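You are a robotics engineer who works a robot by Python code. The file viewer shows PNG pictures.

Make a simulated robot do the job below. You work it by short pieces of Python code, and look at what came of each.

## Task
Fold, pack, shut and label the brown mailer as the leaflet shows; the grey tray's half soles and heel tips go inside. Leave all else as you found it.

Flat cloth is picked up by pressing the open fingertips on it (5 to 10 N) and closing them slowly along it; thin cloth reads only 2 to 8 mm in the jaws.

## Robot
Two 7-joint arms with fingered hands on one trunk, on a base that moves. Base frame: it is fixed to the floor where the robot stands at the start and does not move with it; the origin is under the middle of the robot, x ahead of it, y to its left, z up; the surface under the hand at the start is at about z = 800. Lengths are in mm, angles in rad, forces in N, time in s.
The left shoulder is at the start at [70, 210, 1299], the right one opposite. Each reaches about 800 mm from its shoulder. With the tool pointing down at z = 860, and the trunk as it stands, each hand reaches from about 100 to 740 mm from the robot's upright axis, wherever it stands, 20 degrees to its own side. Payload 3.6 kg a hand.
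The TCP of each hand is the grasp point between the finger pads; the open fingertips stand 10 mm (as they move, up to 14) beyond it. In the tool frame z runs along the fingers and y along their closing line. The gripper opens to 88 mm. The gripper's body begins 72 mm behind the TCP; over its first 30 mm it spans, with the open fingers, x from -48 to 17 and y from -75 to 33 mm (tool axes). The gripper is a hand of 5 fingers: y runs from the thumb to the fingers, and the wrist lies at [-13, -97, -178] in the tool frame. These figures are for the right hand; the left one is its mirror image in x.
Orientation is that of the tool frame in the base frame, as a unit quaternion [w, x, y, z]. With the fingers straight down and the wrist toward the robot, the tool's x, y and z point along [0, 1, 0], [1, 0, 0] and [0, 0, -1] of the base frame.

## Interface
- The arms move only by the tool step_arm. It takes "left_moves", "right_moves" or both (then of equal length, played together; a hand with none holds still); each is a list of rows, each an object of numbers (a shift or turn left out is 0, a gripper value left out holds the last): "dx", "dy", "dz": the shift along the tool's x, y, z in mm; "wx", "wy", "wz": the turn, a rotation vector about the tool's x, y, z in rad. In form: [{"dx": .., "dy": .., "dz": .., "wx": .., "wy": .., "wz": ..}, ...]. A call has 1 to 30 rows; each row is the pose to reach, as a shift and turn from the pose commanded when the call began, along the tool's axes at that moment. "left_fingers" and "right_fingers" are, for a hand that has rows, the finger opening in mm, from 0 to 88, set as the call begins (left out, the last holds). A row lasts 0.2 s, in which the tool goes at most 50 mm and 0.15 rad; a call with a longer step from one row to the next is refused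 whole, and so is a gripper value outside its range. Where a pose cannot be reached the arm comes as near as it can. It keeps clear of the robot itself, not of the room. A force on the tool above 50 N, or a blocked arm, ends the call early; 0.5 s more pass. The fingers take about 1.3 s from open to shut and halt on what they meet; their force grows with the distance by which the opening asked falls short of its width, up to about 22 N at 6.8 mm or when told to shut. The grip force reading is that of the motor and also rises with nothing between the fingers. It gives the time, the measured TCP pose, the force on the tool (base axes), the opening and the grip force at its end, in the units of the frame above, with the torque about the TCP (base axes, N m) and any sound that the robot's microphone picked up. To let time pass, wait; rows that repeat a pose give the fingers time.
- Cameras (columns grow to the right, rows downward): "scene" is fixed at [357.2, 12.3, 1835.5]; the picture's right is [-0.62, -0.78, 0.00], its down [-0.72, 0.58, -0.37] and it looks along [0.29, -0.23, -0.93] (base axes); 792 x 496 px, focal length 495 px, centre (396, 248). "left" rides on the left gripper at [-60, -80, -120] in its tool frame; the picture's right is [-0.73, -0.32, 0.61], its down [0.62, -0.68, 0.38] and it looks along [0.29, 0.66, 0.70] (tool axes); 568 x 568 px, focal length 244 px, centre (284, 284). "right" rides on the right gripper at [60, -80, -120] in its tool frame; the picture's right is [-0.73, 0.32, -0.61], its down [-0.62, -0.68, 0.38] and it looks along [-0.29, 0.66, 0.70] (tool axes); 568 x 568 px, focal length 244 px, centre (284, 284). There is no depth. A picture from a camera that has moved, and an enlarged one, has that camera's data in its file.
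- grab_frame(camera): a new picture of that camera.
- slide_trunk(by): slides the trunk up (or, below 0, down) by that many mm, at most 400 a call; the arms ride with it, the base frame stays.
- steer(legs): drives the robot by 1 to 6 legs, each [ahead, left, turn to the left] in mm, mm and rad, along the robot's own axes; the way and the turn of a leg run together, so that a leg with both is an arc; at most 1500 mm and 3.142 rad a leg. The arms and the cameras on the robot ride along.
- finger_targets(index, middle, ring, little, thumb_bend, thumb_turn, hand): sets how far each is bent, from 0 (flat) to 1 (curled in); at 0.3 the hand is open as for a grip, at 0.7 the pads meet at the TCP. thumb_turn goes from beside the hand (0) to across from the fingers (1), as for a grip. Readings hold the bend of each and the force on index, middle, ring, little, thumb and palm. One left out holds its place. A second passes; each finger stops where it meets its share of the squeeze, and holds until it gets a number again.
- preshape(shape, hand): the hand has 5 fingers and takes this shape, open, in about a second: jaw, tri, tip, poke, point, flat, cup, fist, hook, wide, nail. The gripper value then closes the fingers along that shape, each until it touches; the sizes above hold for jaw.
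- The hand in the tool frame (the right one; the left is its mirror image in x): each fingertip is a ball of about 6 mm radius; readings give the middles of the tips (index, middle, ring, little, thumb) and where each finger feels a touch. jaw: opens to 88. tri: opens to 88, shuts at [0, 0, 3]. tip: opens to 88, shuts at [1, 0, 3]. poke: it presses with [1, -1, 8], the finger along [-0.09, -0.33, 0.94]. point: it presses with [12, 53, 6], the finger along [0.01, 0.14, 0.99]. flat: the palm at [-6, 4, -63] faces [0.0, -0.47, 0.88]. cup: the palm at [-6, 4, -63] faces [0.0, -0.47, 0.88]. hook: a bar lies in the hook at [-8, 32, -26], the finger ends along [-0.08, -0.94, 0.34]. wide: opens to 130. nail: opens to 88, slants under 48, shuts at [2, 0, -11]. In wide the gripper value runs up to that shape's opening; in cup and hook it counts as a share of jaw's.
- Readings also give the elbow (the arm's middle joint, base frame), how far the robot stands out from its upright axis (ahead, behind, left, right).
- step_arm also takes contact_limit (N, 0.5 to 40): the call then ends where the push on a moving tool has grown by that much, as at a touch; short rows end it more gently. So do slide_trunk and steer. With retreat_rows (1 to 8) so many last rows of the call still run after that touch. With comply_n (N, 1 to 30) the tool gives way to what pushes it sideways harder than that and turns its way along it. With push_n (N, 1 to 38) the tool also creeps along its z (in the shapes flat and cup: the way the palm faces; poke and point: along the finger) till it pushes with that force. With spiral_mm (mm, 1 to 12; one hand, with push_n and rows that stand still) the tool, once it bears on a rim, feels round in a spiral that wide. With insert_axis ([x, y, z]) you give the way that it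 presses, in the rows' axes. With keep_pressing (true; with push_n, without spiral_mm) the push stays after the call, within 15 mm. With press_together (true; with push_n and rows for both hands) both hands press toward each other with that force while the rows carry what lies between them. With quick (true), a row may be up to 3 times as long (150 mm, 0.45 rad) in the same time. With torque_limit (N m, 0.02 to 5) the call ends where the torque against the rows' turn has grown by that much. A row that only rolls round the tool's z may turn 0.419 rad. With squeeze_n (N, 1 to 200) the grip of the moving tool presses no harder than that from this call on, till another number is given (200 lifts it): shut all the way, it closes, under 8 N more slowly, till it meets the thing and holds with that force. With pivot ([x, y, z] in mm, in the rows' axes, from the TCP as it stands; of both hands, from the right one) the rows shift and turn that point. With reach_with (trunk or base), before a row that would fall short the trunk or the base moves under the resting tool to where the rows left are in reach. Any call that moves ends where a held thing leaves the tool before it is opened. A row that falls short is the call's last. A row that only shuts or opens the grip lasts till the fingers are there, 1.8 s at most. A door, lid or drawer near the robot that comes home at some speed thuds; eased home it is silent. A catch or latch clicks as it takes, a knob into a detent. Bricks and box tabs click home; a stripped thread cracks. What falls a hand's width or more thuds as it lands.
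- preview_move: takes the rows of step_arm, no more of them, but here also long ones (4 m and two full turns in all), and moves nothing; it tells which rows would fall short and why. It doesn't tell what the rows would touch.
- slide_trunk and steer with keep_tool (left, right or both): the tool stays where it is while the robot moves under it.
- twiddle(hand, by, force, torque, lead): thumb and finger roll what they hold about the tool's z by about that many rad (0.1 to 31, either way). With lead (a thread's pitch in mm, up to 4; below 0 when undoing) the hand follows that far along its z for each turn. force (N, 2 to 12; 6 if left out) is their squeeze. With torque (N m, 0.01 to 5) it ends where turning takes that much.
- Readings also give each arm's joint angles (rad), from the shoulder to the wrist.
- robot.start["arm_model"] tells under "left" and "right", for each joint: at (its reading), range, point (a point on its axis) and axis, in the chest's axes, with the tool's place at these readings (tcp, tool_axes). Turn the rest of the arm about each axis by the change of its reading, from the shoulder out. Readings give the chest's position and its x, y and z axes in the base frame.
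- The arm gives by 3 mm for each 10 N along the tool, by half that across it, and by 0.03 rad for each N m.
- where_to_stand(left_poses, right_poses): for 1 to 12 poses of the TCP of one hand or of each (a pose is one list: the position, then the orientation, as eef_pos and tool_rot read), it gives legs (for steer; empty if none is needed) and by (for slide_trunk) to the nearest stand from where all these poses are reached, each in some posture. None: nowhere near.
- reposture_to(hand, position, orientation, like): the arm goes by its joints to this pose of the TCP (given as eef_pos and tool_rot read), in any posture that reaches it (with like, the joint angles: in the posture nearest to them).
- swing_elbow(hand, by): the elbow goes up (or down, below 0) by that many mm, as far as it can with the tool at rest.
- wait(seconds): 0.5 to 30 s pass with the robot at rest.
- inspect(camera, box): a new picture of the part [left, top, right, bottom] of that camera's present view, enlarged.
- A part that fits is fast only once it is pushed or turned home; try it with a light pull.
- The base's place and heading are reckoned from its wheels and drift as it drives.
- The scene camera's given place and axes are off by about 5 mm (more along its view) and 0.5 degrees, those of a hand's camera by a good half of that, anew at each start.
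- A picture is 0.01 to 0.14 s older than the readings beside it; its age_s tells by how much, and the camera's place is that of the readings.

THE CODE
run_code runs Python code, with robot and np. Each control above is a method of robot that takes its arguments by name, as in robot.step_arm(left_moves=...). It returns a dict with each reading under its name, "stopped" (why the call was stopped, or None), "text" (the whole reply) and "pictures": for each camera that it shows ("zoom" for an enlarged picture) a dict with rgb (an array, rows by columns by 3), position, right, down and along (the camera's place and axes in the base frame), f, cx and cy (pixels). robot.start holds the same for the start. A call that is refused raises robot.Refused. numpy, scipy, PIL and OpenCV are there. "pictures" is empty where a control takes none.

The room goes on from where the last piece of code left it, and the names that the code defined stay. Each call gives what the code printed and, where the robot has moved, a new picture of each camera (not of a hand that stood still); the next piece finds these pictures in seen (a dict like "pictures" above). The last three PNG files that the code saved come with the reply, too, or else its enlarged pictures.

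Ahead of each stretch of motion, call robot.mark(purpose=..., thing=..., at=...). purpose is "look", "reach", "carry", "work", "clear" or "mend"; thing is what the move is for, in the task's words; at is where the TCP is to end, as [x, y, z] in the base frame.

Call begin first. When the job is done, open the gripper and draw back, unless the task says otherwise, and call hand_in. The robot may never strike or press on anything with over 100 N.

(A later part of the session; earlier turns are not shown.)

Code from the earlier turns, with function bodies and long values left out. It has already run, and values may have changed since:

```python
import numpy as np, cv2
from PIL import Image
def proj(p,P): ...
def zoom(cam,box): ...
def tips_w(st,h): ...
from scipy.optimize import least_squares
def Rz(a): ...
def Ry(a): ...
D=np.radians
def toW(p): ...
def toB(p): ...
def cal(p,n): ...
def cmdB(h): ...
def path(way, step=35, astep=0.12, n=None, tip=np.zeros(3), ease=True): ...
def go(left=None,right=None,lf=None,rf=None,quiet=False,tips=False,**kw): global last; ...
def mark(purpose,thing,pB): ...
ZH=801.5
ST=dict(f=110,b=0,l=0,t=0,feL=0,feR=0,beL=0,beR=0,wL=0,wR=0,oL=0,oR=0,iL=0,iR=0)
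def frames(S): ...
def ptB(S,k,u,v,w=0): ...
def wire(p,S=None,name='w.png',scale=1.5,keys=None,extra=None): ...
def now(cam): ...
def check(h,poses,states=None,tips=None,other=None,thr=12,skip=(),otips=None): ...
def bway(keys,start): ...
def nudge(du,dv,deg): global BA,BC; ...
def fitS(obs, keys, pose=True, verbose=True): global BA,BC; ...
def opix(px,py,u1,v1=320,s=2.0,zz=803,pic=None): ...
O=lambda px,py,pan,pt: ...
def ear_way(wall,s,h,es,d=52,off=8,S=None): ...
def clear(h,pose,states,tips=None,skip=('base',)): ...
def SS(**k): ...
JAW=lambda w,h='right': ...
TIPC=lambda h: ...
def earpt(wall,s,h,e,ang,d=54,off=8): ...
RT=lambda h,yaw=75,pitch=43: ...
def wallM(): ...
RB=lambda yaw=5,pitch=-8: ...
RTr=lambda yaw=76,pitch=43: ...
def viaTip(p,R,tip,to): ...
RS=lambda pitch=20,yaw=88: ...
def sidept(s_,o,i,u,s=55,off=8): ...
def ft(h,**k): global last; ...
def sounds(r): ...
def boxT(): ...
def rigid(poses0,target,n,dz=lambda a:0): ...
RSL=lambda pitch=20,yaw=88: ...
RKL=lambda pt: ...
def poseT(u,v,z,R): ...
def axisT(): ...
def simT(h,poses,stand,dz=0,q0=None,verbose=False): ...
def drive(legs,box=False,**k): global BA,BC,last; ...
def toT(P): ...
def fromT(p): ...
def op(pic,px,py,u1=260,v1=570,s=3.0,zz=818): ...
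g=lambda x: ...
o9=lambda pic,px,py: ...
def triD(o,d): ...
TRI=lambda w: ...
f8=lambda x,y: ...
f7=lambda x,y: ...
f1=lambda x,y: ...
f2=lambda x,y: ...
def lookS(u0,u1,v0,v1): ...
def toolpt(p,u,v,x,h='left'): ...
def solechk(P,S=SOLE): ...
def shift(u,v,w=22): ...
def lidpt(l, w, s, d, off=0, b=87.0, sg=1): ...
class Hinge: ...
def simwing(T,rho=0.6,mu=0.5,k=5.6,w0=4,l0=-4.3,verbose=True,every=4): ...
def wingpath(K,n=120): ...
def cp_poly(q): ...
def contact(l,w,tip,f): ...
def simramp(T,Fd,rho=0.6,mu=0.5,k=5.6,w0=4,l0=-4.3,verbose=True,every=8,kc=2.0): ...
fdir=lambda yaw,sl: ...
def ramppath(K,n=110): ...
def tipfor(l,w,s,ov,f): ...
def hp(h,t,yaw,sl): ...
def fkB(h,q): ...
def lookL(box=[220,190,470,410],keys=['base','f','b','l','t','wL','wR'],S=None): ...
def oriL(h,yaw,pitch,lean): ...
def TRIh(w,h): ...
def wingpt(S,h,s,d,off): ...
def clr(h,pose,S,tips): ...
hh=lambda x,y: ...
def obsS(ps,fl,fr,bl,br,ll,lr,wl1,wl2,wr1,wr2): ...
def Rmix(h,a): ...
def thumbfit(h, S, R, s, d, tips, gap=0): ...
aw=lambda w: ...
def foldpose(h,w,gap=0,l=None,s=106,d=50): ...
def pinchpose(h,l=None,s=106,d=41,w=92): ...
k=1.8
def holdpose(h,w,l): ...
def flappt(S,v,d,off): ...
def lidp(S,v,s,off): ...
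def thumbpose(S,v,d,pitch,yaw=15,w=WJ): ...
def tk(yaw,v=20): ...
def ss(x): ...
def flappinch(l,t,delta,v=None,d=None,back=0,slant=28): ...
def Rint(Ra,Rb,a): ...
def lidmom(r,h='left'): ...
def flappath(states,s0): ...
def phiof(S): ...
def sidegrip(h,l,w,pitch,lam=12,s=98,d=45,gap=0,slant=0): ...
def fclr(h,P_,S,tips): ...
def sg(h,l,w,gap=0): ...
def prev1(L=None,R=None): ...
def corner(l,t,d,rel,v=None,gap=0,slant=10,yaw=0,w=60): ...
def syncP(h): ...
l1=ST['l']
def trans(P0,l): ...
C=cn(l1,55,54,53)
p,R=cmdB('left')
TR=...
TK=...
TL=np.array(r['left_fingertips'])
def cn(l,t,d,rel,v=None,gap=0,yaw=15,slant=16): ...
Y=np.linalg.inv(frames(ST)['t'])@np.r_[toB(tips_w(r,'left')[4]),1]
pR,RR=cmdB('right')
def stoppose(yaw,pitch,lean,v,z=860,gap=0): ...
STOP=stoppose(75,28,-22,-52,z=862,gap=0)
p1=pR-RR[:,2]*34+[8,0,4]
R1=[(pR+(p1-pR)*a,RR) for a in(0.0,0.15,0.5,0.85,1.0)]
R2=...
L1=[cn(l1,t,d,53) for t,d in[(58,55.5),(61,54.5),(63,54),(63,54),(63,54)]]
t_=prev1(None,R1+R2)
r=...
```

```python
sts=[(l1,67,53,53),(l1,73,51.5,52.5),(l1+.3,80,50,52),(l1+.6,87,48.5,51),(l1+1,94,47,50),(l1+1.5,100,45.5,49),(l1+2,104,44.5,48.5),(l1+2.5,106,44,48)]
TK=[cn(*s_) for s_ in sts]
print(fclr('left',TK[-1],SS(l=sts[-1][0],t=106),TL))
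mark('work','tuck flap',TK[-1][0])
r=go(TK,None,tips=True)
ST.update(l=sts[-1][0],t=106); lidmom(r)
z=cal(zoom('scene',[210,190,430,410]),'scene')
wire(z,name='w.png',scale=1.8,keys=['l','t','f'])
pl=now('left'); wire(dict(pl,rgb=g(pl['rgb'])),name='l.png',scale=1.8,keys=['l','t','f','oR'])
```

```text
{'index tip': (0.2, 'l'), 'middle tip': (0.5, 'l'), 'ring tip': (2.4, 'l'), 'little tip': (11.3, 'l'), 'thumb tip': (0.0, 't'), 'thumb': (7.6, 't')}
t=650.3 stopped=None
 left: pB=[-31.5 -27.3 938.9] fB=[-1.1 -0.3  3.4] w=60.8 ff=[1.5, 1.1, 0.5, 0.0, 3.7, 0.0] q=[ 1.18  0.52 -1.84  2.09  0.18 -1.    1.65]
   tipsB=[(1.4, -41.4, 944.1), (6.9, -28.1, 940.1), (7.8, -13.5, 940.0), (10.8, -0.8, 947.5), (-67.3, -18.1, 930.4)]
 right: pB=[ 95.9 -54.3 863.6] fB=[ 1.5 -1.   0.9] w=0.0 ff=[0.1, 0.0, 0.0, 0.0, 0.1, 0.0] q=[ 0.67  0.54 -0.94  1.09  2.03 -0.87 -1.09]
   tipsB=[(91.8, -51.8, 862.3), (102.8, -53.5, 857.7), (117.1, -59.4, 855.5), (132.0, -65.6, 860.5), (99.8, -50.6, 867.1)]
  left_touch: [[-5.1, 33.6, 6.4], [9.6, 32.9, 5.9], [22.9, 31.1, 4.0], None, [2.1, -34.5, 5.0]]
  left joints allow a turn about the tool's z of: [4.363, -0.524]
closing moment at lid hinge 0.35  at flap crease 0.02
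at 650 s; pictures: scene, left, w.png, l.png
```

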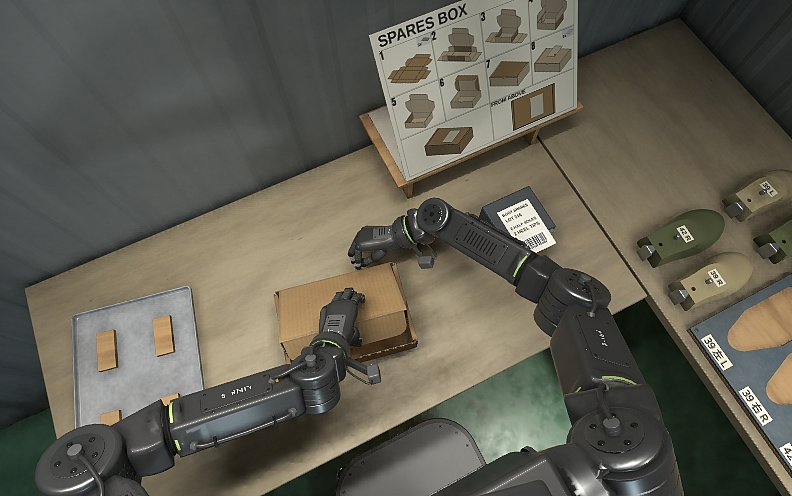

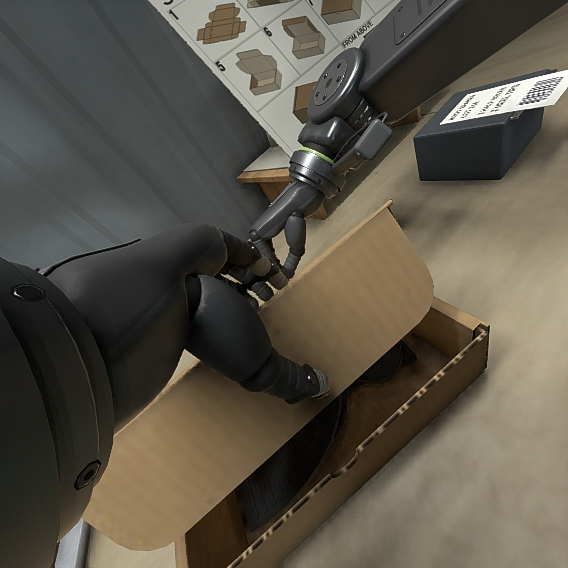

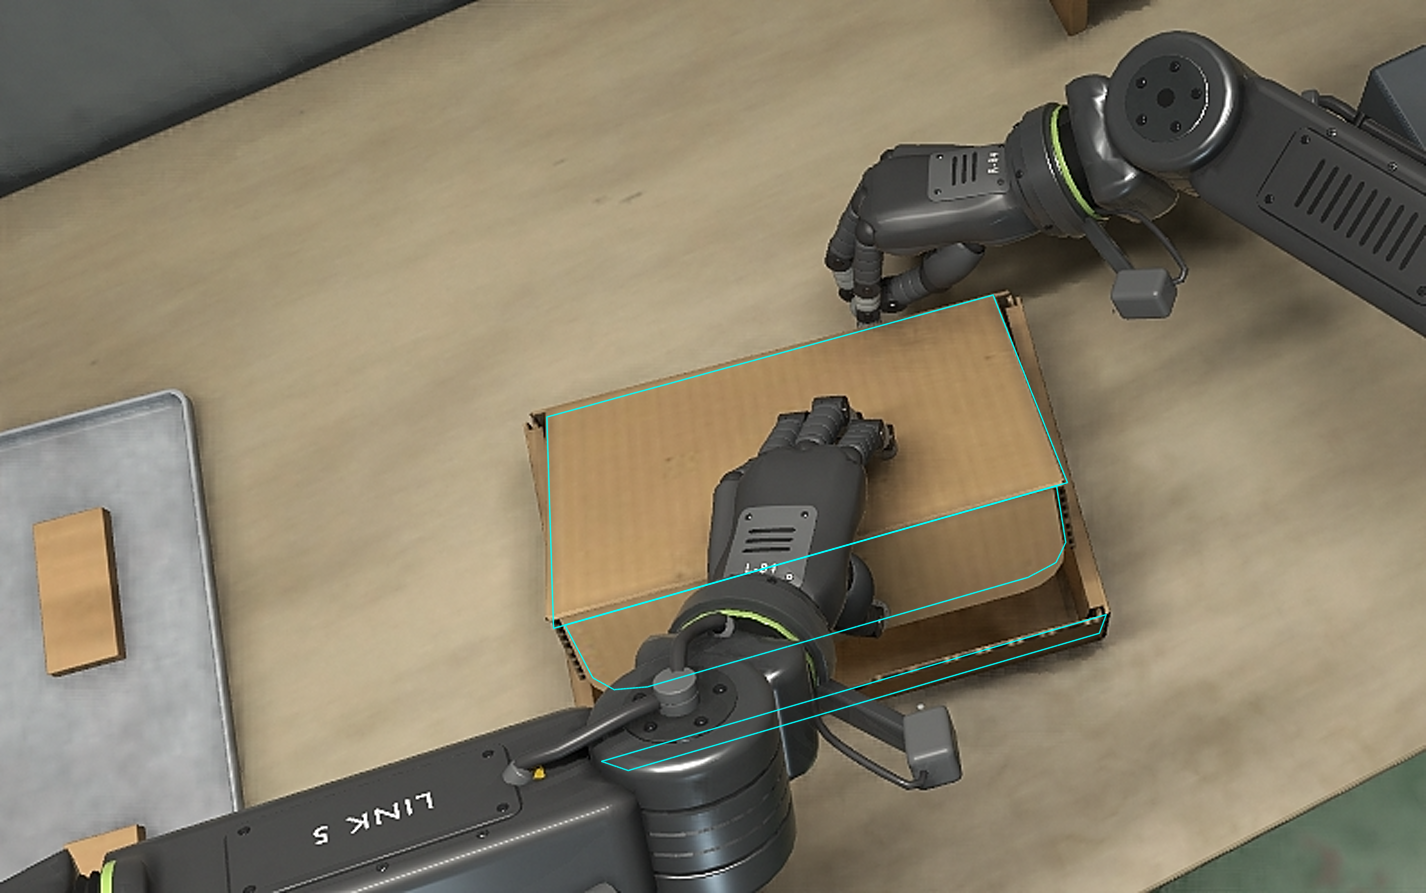

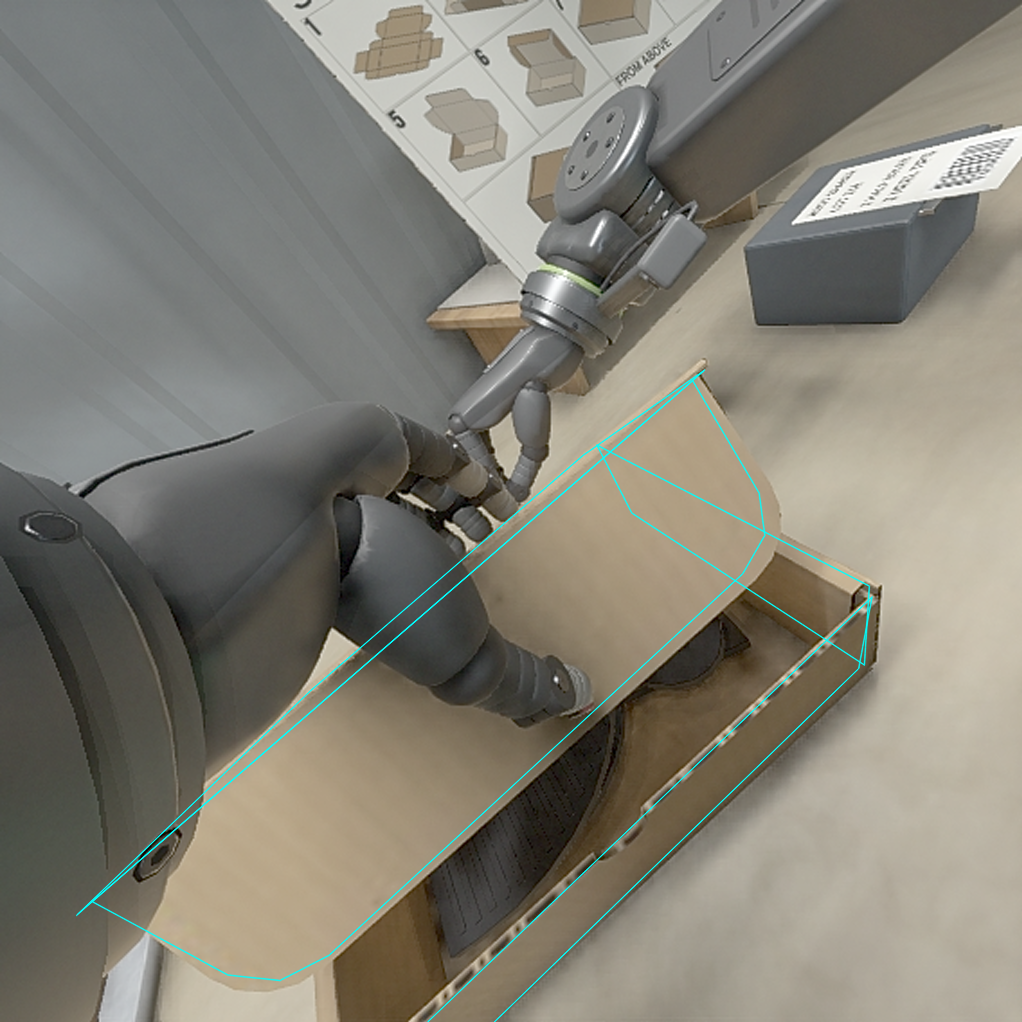

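```python
obs=[(z,(1110/k,605/k),'oR',(-83,-197,-1)),(z,(552/k,619/k),'l',(311.7,115)),(z,(1067/k,481/k),'l',(311.7,-115)),(z,(530/k,413/k),'b',(152.2,122.7)),(z,(1008/k,292/k),'b',(152.2,-122.7)),
 (z,(1032/k,587/k),'t',(376.5,-90)),(pl,(705/k,364/k),'l',(311.7,-115)),(pl,(757/k,578/k),'t',(376.5,-90)),(pl,(275/k,989/k),'t',(376.5,90)),(pl,(880/k,588/k),'oR',(-83,-197,-1))]
fitS(obs,['l','t'])
Y=np.linalg.inv(frames(ST)['t'])@np.r_[toB(tips_w(r,'left')[4]),1]; print('thumb on flap d',Y[0]-311.7,'off',Y[2]-ZH)
Y=np.linalg.inv(frames(ST)['l'])@np.r_[toB(tips_w(r,'left')[0]),1]; print('index on lid s',Y[0]-152.2,'off',Y[2]-ZH)
print('front wall top',ptB(ST,'f',-152.2,0).round(1))
for t in(ST['t'],103,106,109):
    print(t,[(l,ptB(SS(l=l,t=t),'t',376.5,0,-1.5)[[0,2]].round(1).tolist()) for l in(66,68,70,72,74)])
wire(dict(pl,rgb=g(pl['rgb'])),name='l.png',scale=1.8,keys=['l','t','f','oR'])
```

```text
box in table frame [11.   1.6] -10.71
{'l': 54.0, 't': 95.8} res mm [2.7 3.  2.4 2.3 1.4 3.3 3.8 1.4 7.1 2.6]
thumb on flap d 50.76817962163142 off -0.8196613354955389
index on lid s 110.13375720931174 off -3.4223066261346275
front wall top [-85.8   0.  872.1]
95.8 [(66, [-81.7, 884.6]), (68, [-82.1, 878.8]), (70, [-82.2, 873.0]), (72, [-82.1, 867.1]), (74, [-81.9, 861.3])]
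103 [(66, [-74.0, 882.0]), (68, [-74.3, 876.4]), (70, [-74.3, 870.9]), (72, [-74.2, 865.3]), (74, [-73.9, 859.7])]
106 [(66, [-70.8, 881.2]), (68, [-71.0, 875.7]), (70, [-71.0, 870.3]), (72, [-70.8, 864.8]), (74, [-70.5, 859.4])]
109 [(66, [-67.4, 880.6]), (68, [-67.6, 875.2]), (70, [-67.6, 869.9]), (72, [-67.5, 864.6]), (74, [-67.1, 859.2])]
at 650 s; pictures: l.png
```

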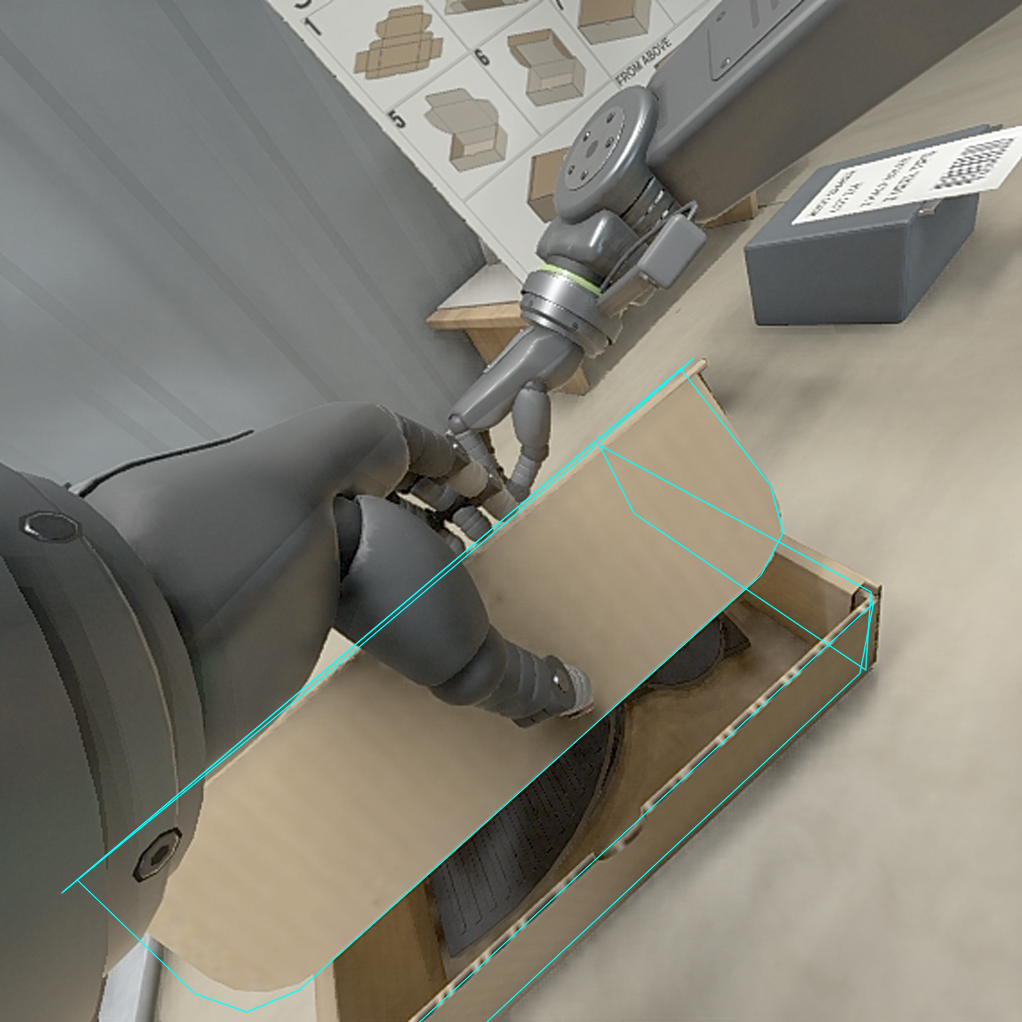

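```python
def fitG(obs,keys,lines=(),contacts=(),pose=True):
    def res(x):
        S=dict(ST)
        for k_,a in zip(keys,x[3:]): S[k_]=a
        F=frames(S); rr=[]; W=lambda X:toW(Rz(D(x[2]))@X+[x[0],x[1],0])
        for p,uv,pan,pt in obs:
            X=W((F[pan]@np.array([pt[0],pt[1],ZH+(pt[2] if len(pt)>2 else 0),1]))[:3]); rr+=list((proj(p,X)-np.array(uv))*((X-p['position'])@p['along'])/p['f'])
        for p,uv,pan,pa,pb in lines:
            Xa=W((F[pan]@np.array([pa[0],pa[1],ZH+pa[2],1]))[:3]);Xb=W((F[pan]@np.array([pb[0],pb[1],ZH+pb[2],1]))[:3])
            dr=p['along']+(uv[0]-p['cx'])/p['f']*np.array(p['right'])+(uv[1]-p['cy'])/p['f']*np.array(p['down']); n_=np.cross(dr,Xb-Xa); rr.append((Xa-p['position'])@n_/np.linalg.norm(n_))
        for Pw,pan,off in contacts:
            Pb=Rz(-D(x[2]))@(toB(Pw)-[x[0],x[1],0]); rr.append((np.linalg.inv(F[pan])@np.r_[Pb,1])[2]-ZH+off)
        return np.r_[rr,x[:3]*(1e-3 if pose else 1e3)]
    s=least_squares(res,np.r_[0,0,0,[ST[k_] for k_ in keys]].astype(float))
    for k_,a in zip(keys,s.x[3:]): ST[k_]=round(float(a),1)
    if pose: nudge(*s.x[:3])
    print({k_:ST[k_] for k_ in keys},'res',s.fun[:-3].round(1))
TW=tips_w(r,'left')
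obs=[(z,(1110/k,605/k),'oR',(-83,-197,-1)),(z,(552/k,619/k),'l',(311.7,115)),(z,(1067/k,481/k),'l',(311.7,-115)),(z,(530/k,413/k),'b',(152.2,122.7)),(z,(1008/k,292/k),'b',(152.2,-122.7)),(pl,(705/k,366/k),'l',(311.7,-115))]
tipl=lambda p,x,y:(p,(x/k,y/k),'t',(376.5,-90,-1.5),(376.5,90,-1.5))
fitG(obs,['l','t'],lines=[tipl(pl,450,848),tipl(pl,700,628),tipl(z,950,612)],contacts=[(TW[4],'t',7.5),(TW[0],'l',7),(TW[1],'l',7)])
Y=np.linalg.inv(frames(ST)['t'])@np.r_[toB(TW[4]),1]; print('thumb on flap d',Y[0]-311.7,'off',Y[2]-ZH)
wire(dict(pl,rgb=g(pl['rgb'])),name='l.png',scale=1.8,keys=['l','t','f','oR'])
print(cmdB('left')[0].round(1),cn(ST['l'],106,44,48)[0].round(1))
```

```text
box in table frame [12.5  0.8] -10.59
{'l': 56.0, 't': 101.1} res [ 0.3  0.7 -0.5  0.6 -0.3  0.2  1.4  0.5  1.  -1.  -1.   1.2 -1.2 -0.1  0.9 -0.1  0.9  0.8]
thumb on flap d 45.551523658397116 off -7.626225796140034
[-32.  -28.5 939.1] [-30.3 -28.2 939.3]
at 650 s; pictures: l.png
```

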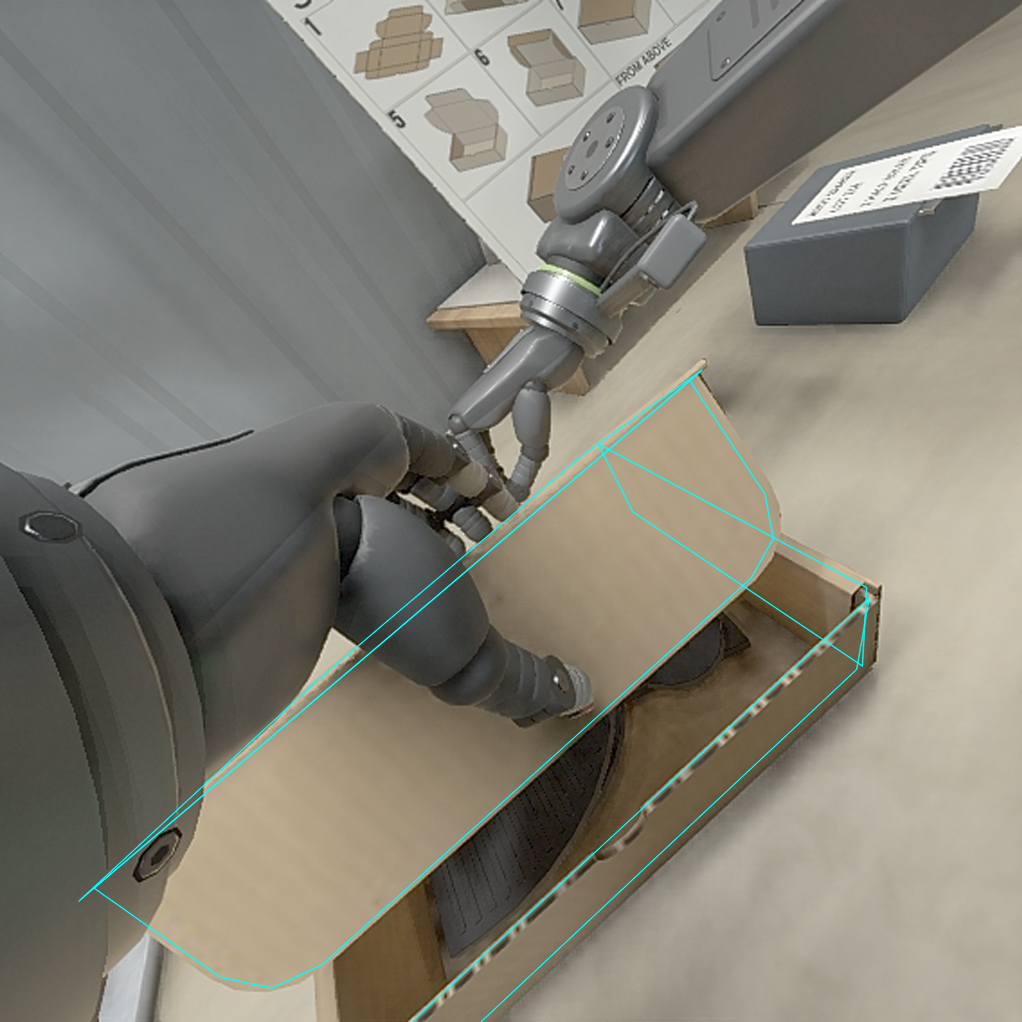

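```python
aa=np.array([.08,.22,.4,.58,.75,.9,1]); lsq=56+(72.3-56)*aa
TK=[cn(l,106+min(i+1,2)*0.5,44,48) for i,l in enumerate(lsq)]
print(fclr('left',TK[-1],SS(l=lsq[-1],t=104),TL))
mark('work','lid',TK[-1][0])
r=go(TK,None,tips=True)
ST.update(l=lsq[-1],t=103); lidmom(r)
z=cal(zoom('scene',[210,190,430,410]),'scene')
wire(z,name='w.png',scale=1.8,keys=['l','f'])
pl=now('left'); Image.fromarray(cv2.resize(g(pl['rgb']),None,fx=1.8,fy=1.8,interpolation=cv2.INTER_CUBIC)).save('l.png')
```

```text
{'index tip': (0.3, 'l'), 'middle tip': (0.6, 'l'), 'ring tip': (2.4, 'l'), 'little tip': (11.3, 'l'), 'thumb tip': (-2.3, 't'), 'thumb': (5.7, 't')}
t=652.3 stopped=None
 left: pB=[-43.5 -28.8 904.3] fB=[-2.5  0.1  2.6] w=61.1 ff=[2.0, 1.3, 0.5, 0.0, 4.2, 0.0] q=[ 0.96  0.54 -1.89  2.05 -0.4  -1.04  1.75]
   tipsB=[(-12.7, -43.6, 916.5), (-9.5, -29.6, 916.2), (-8.1, -15.6, 915.6), (-9.0, -1.2, 921.4), (-75.2, -21.0, 884.9)]
 right: pB=[ 95.9 -53.  862.4] fB=[ 3.1  0.1 -0.2] w=0.0 ff=[0.0, 0.1, 0.0, 0.0, 0.1, 0.0] q=[ 0.67  0.54 -0.94  1.09  2.03 -0.87 -1.09]
   tipsB=[(89.7, -51.1, 862.9), (103.2, -52.9, 857.7), (117.1, -57.8, 854.3), (132.1, -63.9, 859.3), (98.6, -47.7, 866.9)]
  left_touch: [[-5.4, 32.1, 6.7], [9.2, 32.1, 6.7], [22.7, 28.8, 4.2], None, [1.0, -34.4, 5.9]]
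  left joints allow a turn about the tool's z of: [4.189, -0.524]
closing moment at lid hinge 0.24  at flap crease -0.01
at 652 s; pictures: scene, left, w.png, l.png
```

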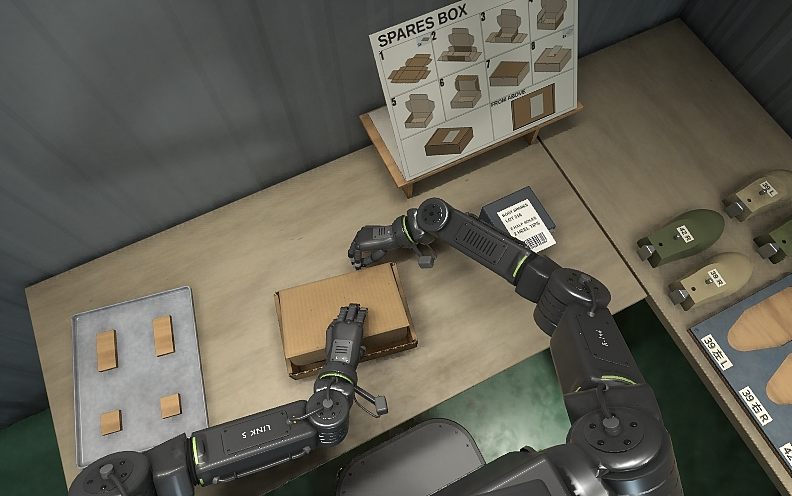

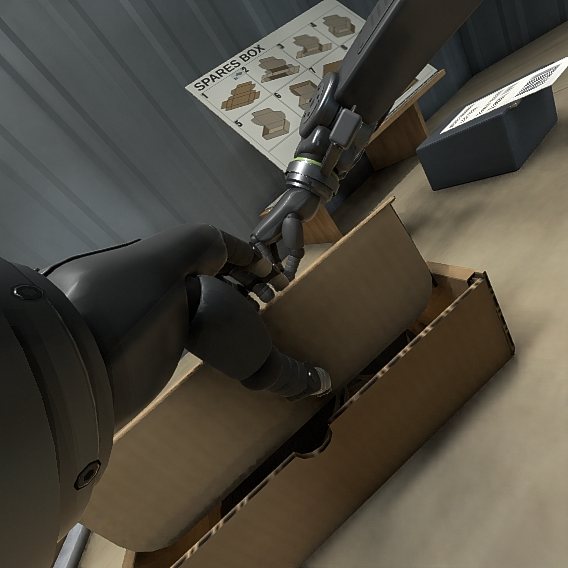

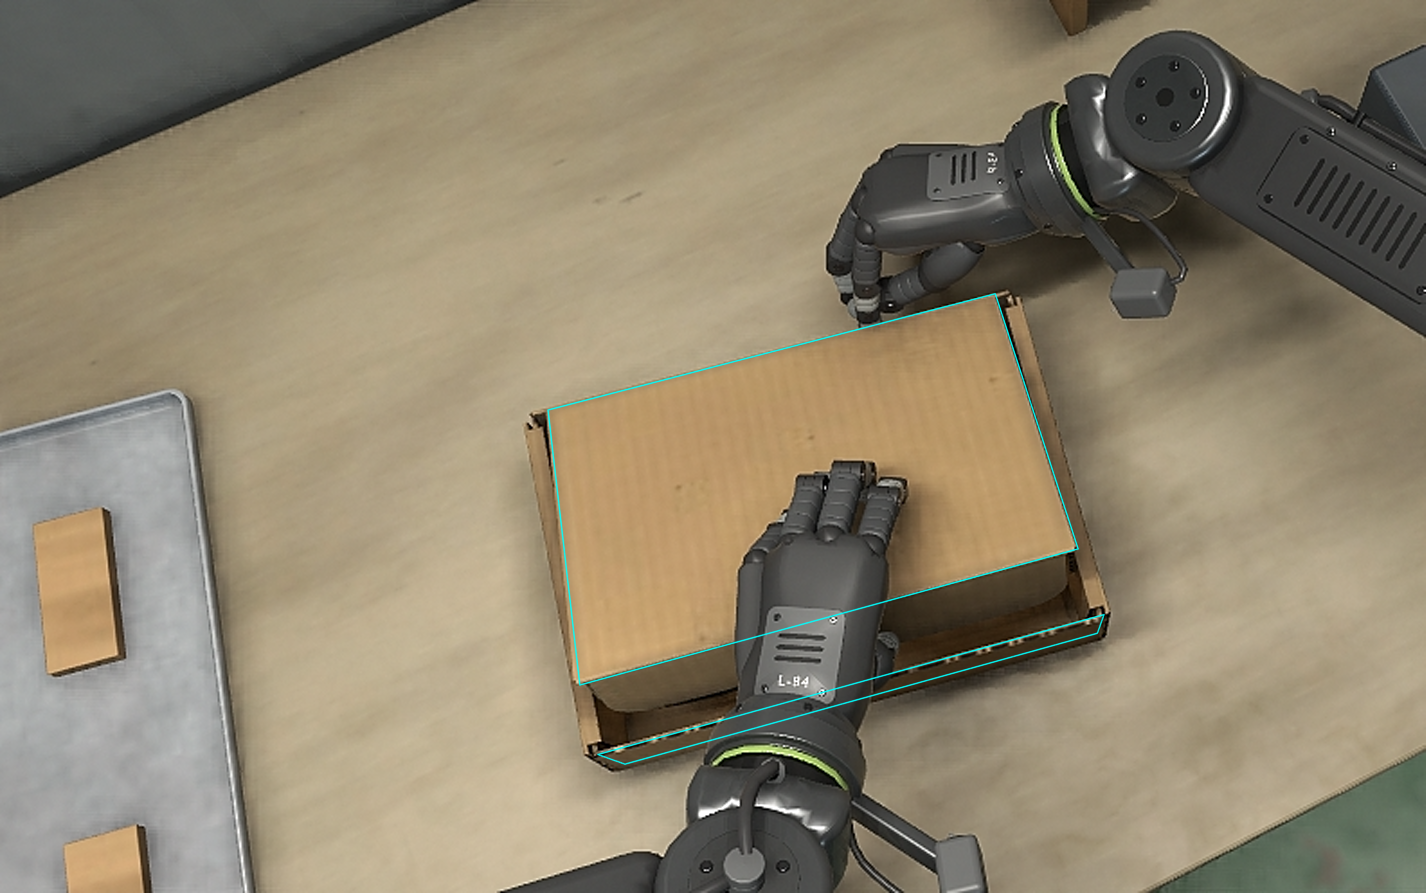

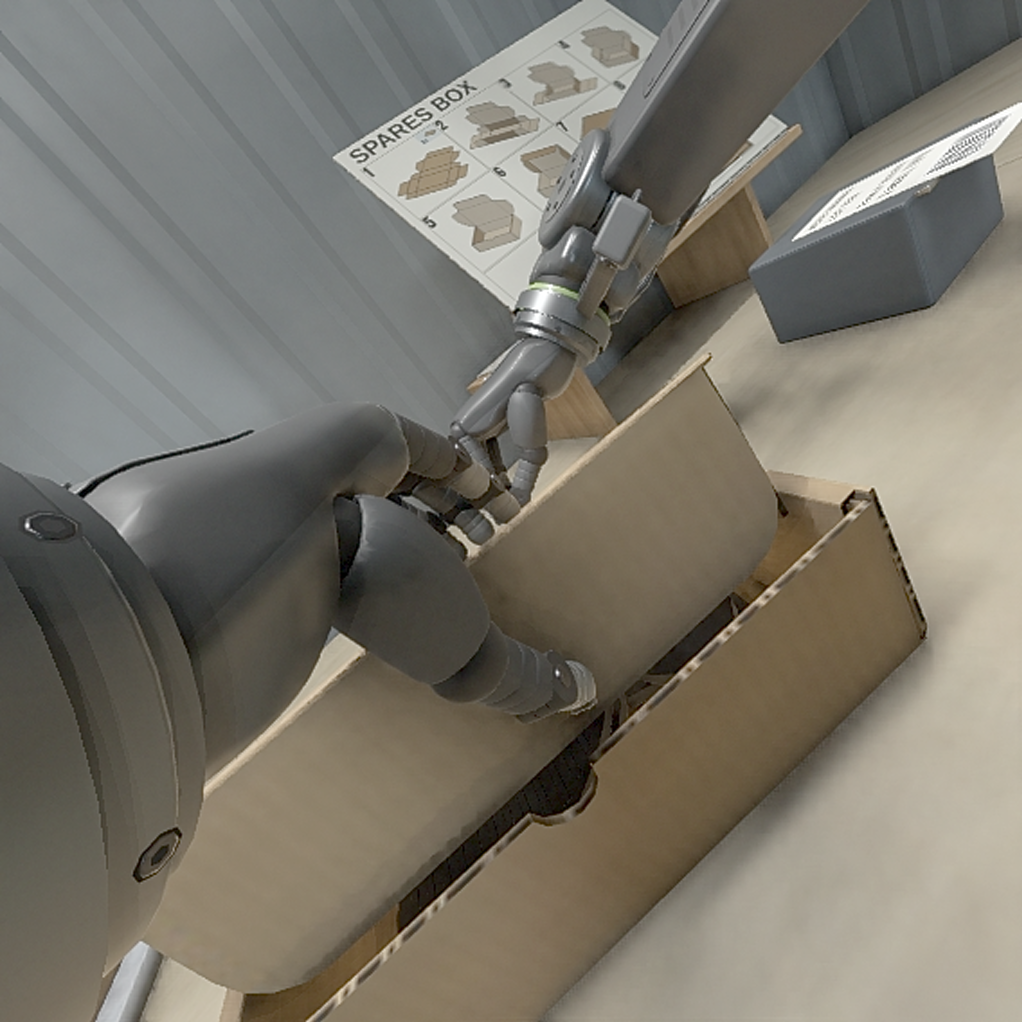

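```python
TW=tips_w(r,'left')
fitG([(z,(1109/k,605/k),'oR',(-83,-197,-1)),(z,(578/k,682/k),'l',(311.7,115)),(z,(1078/k,548/k),'l',(311.7,-115)),(z,(530/k,412/k),'b',(152.2,122.7)),(z,(1008/k,292/k),'b',(152.2,-122.7)),(z,(586/k,753/k),'oL',(-83,197,-1)),(pl,(709/k,358/k),'l',(311.7,-115))],['l','t'],
     lines=[tipl(pl,450,850),tipl(pl,700,620),tipl(z,950,621)],contacts=[(TW[4],'t',7.5),(TW[0],'l',7),(TW[1],'l',7)])
print('tip',ptB(ST,'t',376.5,0,-1.5).round(1),'phi',phiof(ST))
p0,R0_=cmdB('left'); l2=ST['l']; Fi=np.linalg.inv(frames(ST)['l']); c_t=0.5*(TL[0]+TL[1]); cl=Fi@np.r_[p0+R0_@c_t,1]
def closepose(phi,dth):
    S=SS(l=180-ST['b']-phi); c=(frames(S)['l']@cl)[:3]; R=Ry(D(dth))@R0_; return c-R@c_t,R
ph0=phiof(ST)
sch=[(ph0-0.8,3),(ph0-2,7),(ph0-3.7,12),(ph0-6,17),(12,21),(9,25),(6,29),(4,31.5),(3,33)]
CP=[closepose(*s_) for s_ in sch]
for s_,P_ in zip(sch,CP):
    S=SS(l=180-ST['b']-s_[0],t=95-(ph0-s_[0])*0.1); print(np.round(s_,1),(P_[0]+P_[1]@TL[4]).round(1),fclr('left',P_,S,TL))
print(prev1(CP+[closepose(-1,37)]))
```

```text
box in table frame [12.3  1.2] -10.61
{'l': 71.4, 't': 108.0} res [ 0.4  1.2 -0.2  0.5 -0.4 -0.5  1.   1.4  0.7 -0.6  0.6 -0.7 -0.4  2.3 -0.4  0.3 -1.  -1.4  1.6  0.7]
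tip [-68.7   0.  866.2] phi 21.599999999999994
[20.8  3. ] [-77.2 -19.4 887.2] {'index tip': (-1.0, 'l'), 'middle tip': (-1.1, 'l'), 'ring tip': (0.6, 'l'), 'little tip': (9.6, 'l'), 'thumb tip': (-7.1, 't'), 'thumb': (2.2, 't')}
[19.6  7. ] [-79.9 -19.4 889.9] {'index tip': (-0.7, 'l'), 'middle tip': (-1.5, 'l'), 'ring tip': (0.2, 'l'), 'little tip': (9.1, 'l'), 'thumb tip': (-3.2, 't'), 'thumb': (5.0, 't')}
[17.9 12. ] [-83.  -19.4 893. ] {'index tip': (-0.3, 'l'), 'middle tip': (-1.9, 'l'), 'ring tip': (-0.5, 'l'), 'little tip': (8.3, 'l'), 'thumb tip': (1.0, 't'), 'thumb': (7.9, 't')}
[15.6 17. ] [-85.7 -19.4 895.2] {'index tip': (0.1, 'l'), 'middle tip': (-2.3, 'l'), 'ring tip': (-1.1, 'l'), 'little tip': (7.4, 'l'), 'thumb tip': (4.6, 't'), 'thumb': (9.9, 't')}
[12 21] [-88.3 -19.4 893.9] {'index tip': (0.5, 'l'), 'middle tip': (-2.7, 'l'), 'ring tip': (-1.8, 'l'), 'little tip': (6.2, 'l'), 'thumb tip': (7.3, 't'), 'thumb': (10.9, 't')}
[ 9 25] [-90.  -19.4 893.5] {'index tip': (0.9, 'l'), 'middle tip': (-3.1, 'l'), 'ring tip': (-2.5, 'l'), 'little tip': (5.1, 'l'), 'thumb tip': (8.8, 't')}
[ 6 29] [-91.  -19.4 893.2] {'index tip': (1.2, 'l'), 'middle tip': (-3.4, 'l'), 'ring tip': (-3.1, 'l'), 'little tip': (3.8, 'l'), 'thumb tip': (9.6, 'l')}
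[ 4.  31.5] [-91.3 -19.4 892.7] {'index tip': (1.4, 'l'), 'middle tip': (-3.6, 'l'), 'ring tip': (-3.5, 'l'), 'ring': (11.6, 'l'), 'little tip': (3.0, 'l'), 'thumb tip': (11.3, 'l')}
[ 3 33] [-91.4 -19.4 892.7] {'index tip': (1.5, 'l'), 'middle tip': (-3.7, 'l'), 'middle': (11.4, 'l'), 'ring tip': (-3.7, 'l'), 'ring': (11.0, 'l'), 'little tip': (2.5, 'l')}
every row is in reach
at 652 s; pictures: scene
```

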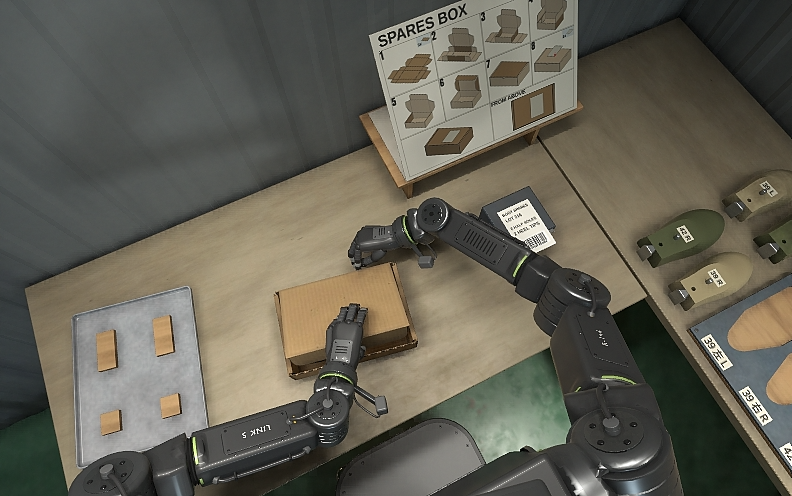

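```python
sch=[(ph0-1.2,0.7),(ph0-2.6,4),(ph0-4.2,9),(ph0-6.3,14),(12,19),(9,23),(6,26.5),(4,28.5),(3,29.5)]
CP=[closepose(*s_) for s_ in sch]
print([(P_[0]+P_[1]@TL[4]).round()[[0,2]].tolist() for P_ in CP])
mark('work','lid',CP[-1][0])
r=go(CP,None,tips=True)
ST.update(l=180-ST['b']-3,t=92); lidmom(r)
z=cal(zoom('scene',[210,190,430,410]),'scene')
Image.fromarray(cv2.resize(z['rgb'],None,fx=1.8,fy=1.8,interpolation=cv2.INTER_CUBIC)).save('s.png')
pl=now('left'); Image.fromarray(cv2.resize(g(pl['rgb']),None,fx=1.8,fy=1.8,interpolation=cv2.INTER_CUBIC)).save('l.png')
pr=now('right'); Image.fromarray(cv2.resize(g(pr['rgb']),None,fx=1.8,fy=1.8,interpolation=cv2.INTER_CUBIC)).save('r.png')
```

```text
[[-76.0, 884.0], [-79.0, 885.0], [-82.0, 889.0], [-85.0, 891.0], [-88.0, 891.0], [-90.0, 891.0], [-91.0, 890.0], [-92.0, 889.0], [-92.0, 888.0]]
t=654.2 stopped=stopped in row 8 (left hand): the held thing left the tool; the commanded pose is now the measured one
 left: pB=[-51.4 -26.7 896.2] fB=[-0.6 -0.5 -0.3] w=61.7 ff=[0.0, 0.1, 0.1, 0.0, 0.0, 0.0] q=[ 1.14  0.51 -1.89  2.02  0.24 -0.93  1.64]
   tipsB=[(-17.5, -41.0, 896.9), (-14.6, -28.7, 893.6), (-9.0, -14.6, 892.5), (-5.2, 0.1, 899.9), (-87.0, -17.8, 891.2)]
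 right: pB=[ 95.7 -53.3 862.4] fB=[ 0.2 -0.   0.3] w=0.0 ff=[0.0, 0.1, 0.0, 0.0, 0.1, 0.0] q=[ 0.67  0.54 -0.94  1.1   2.03 -0.87 -1.09]
   tipsB=[(89.6, -51.4, 862.9), (103.1, -53.3, 857.7), (117.0, -58.1, 854.3), (132.0, -64.2, 859.3), (98.5, -48.1, 866.9)]
  left joints allow a turn about the tool's z of: [4.538, -1.571]
  stopped in row 8 (left hand): the held thing left the tool; the commanded pose is now the measured one
closing moment at lid hinge -0.05  at flap crease 0.0
at 654 s; pictures: scene, left, s.png, l.png, r.png
```

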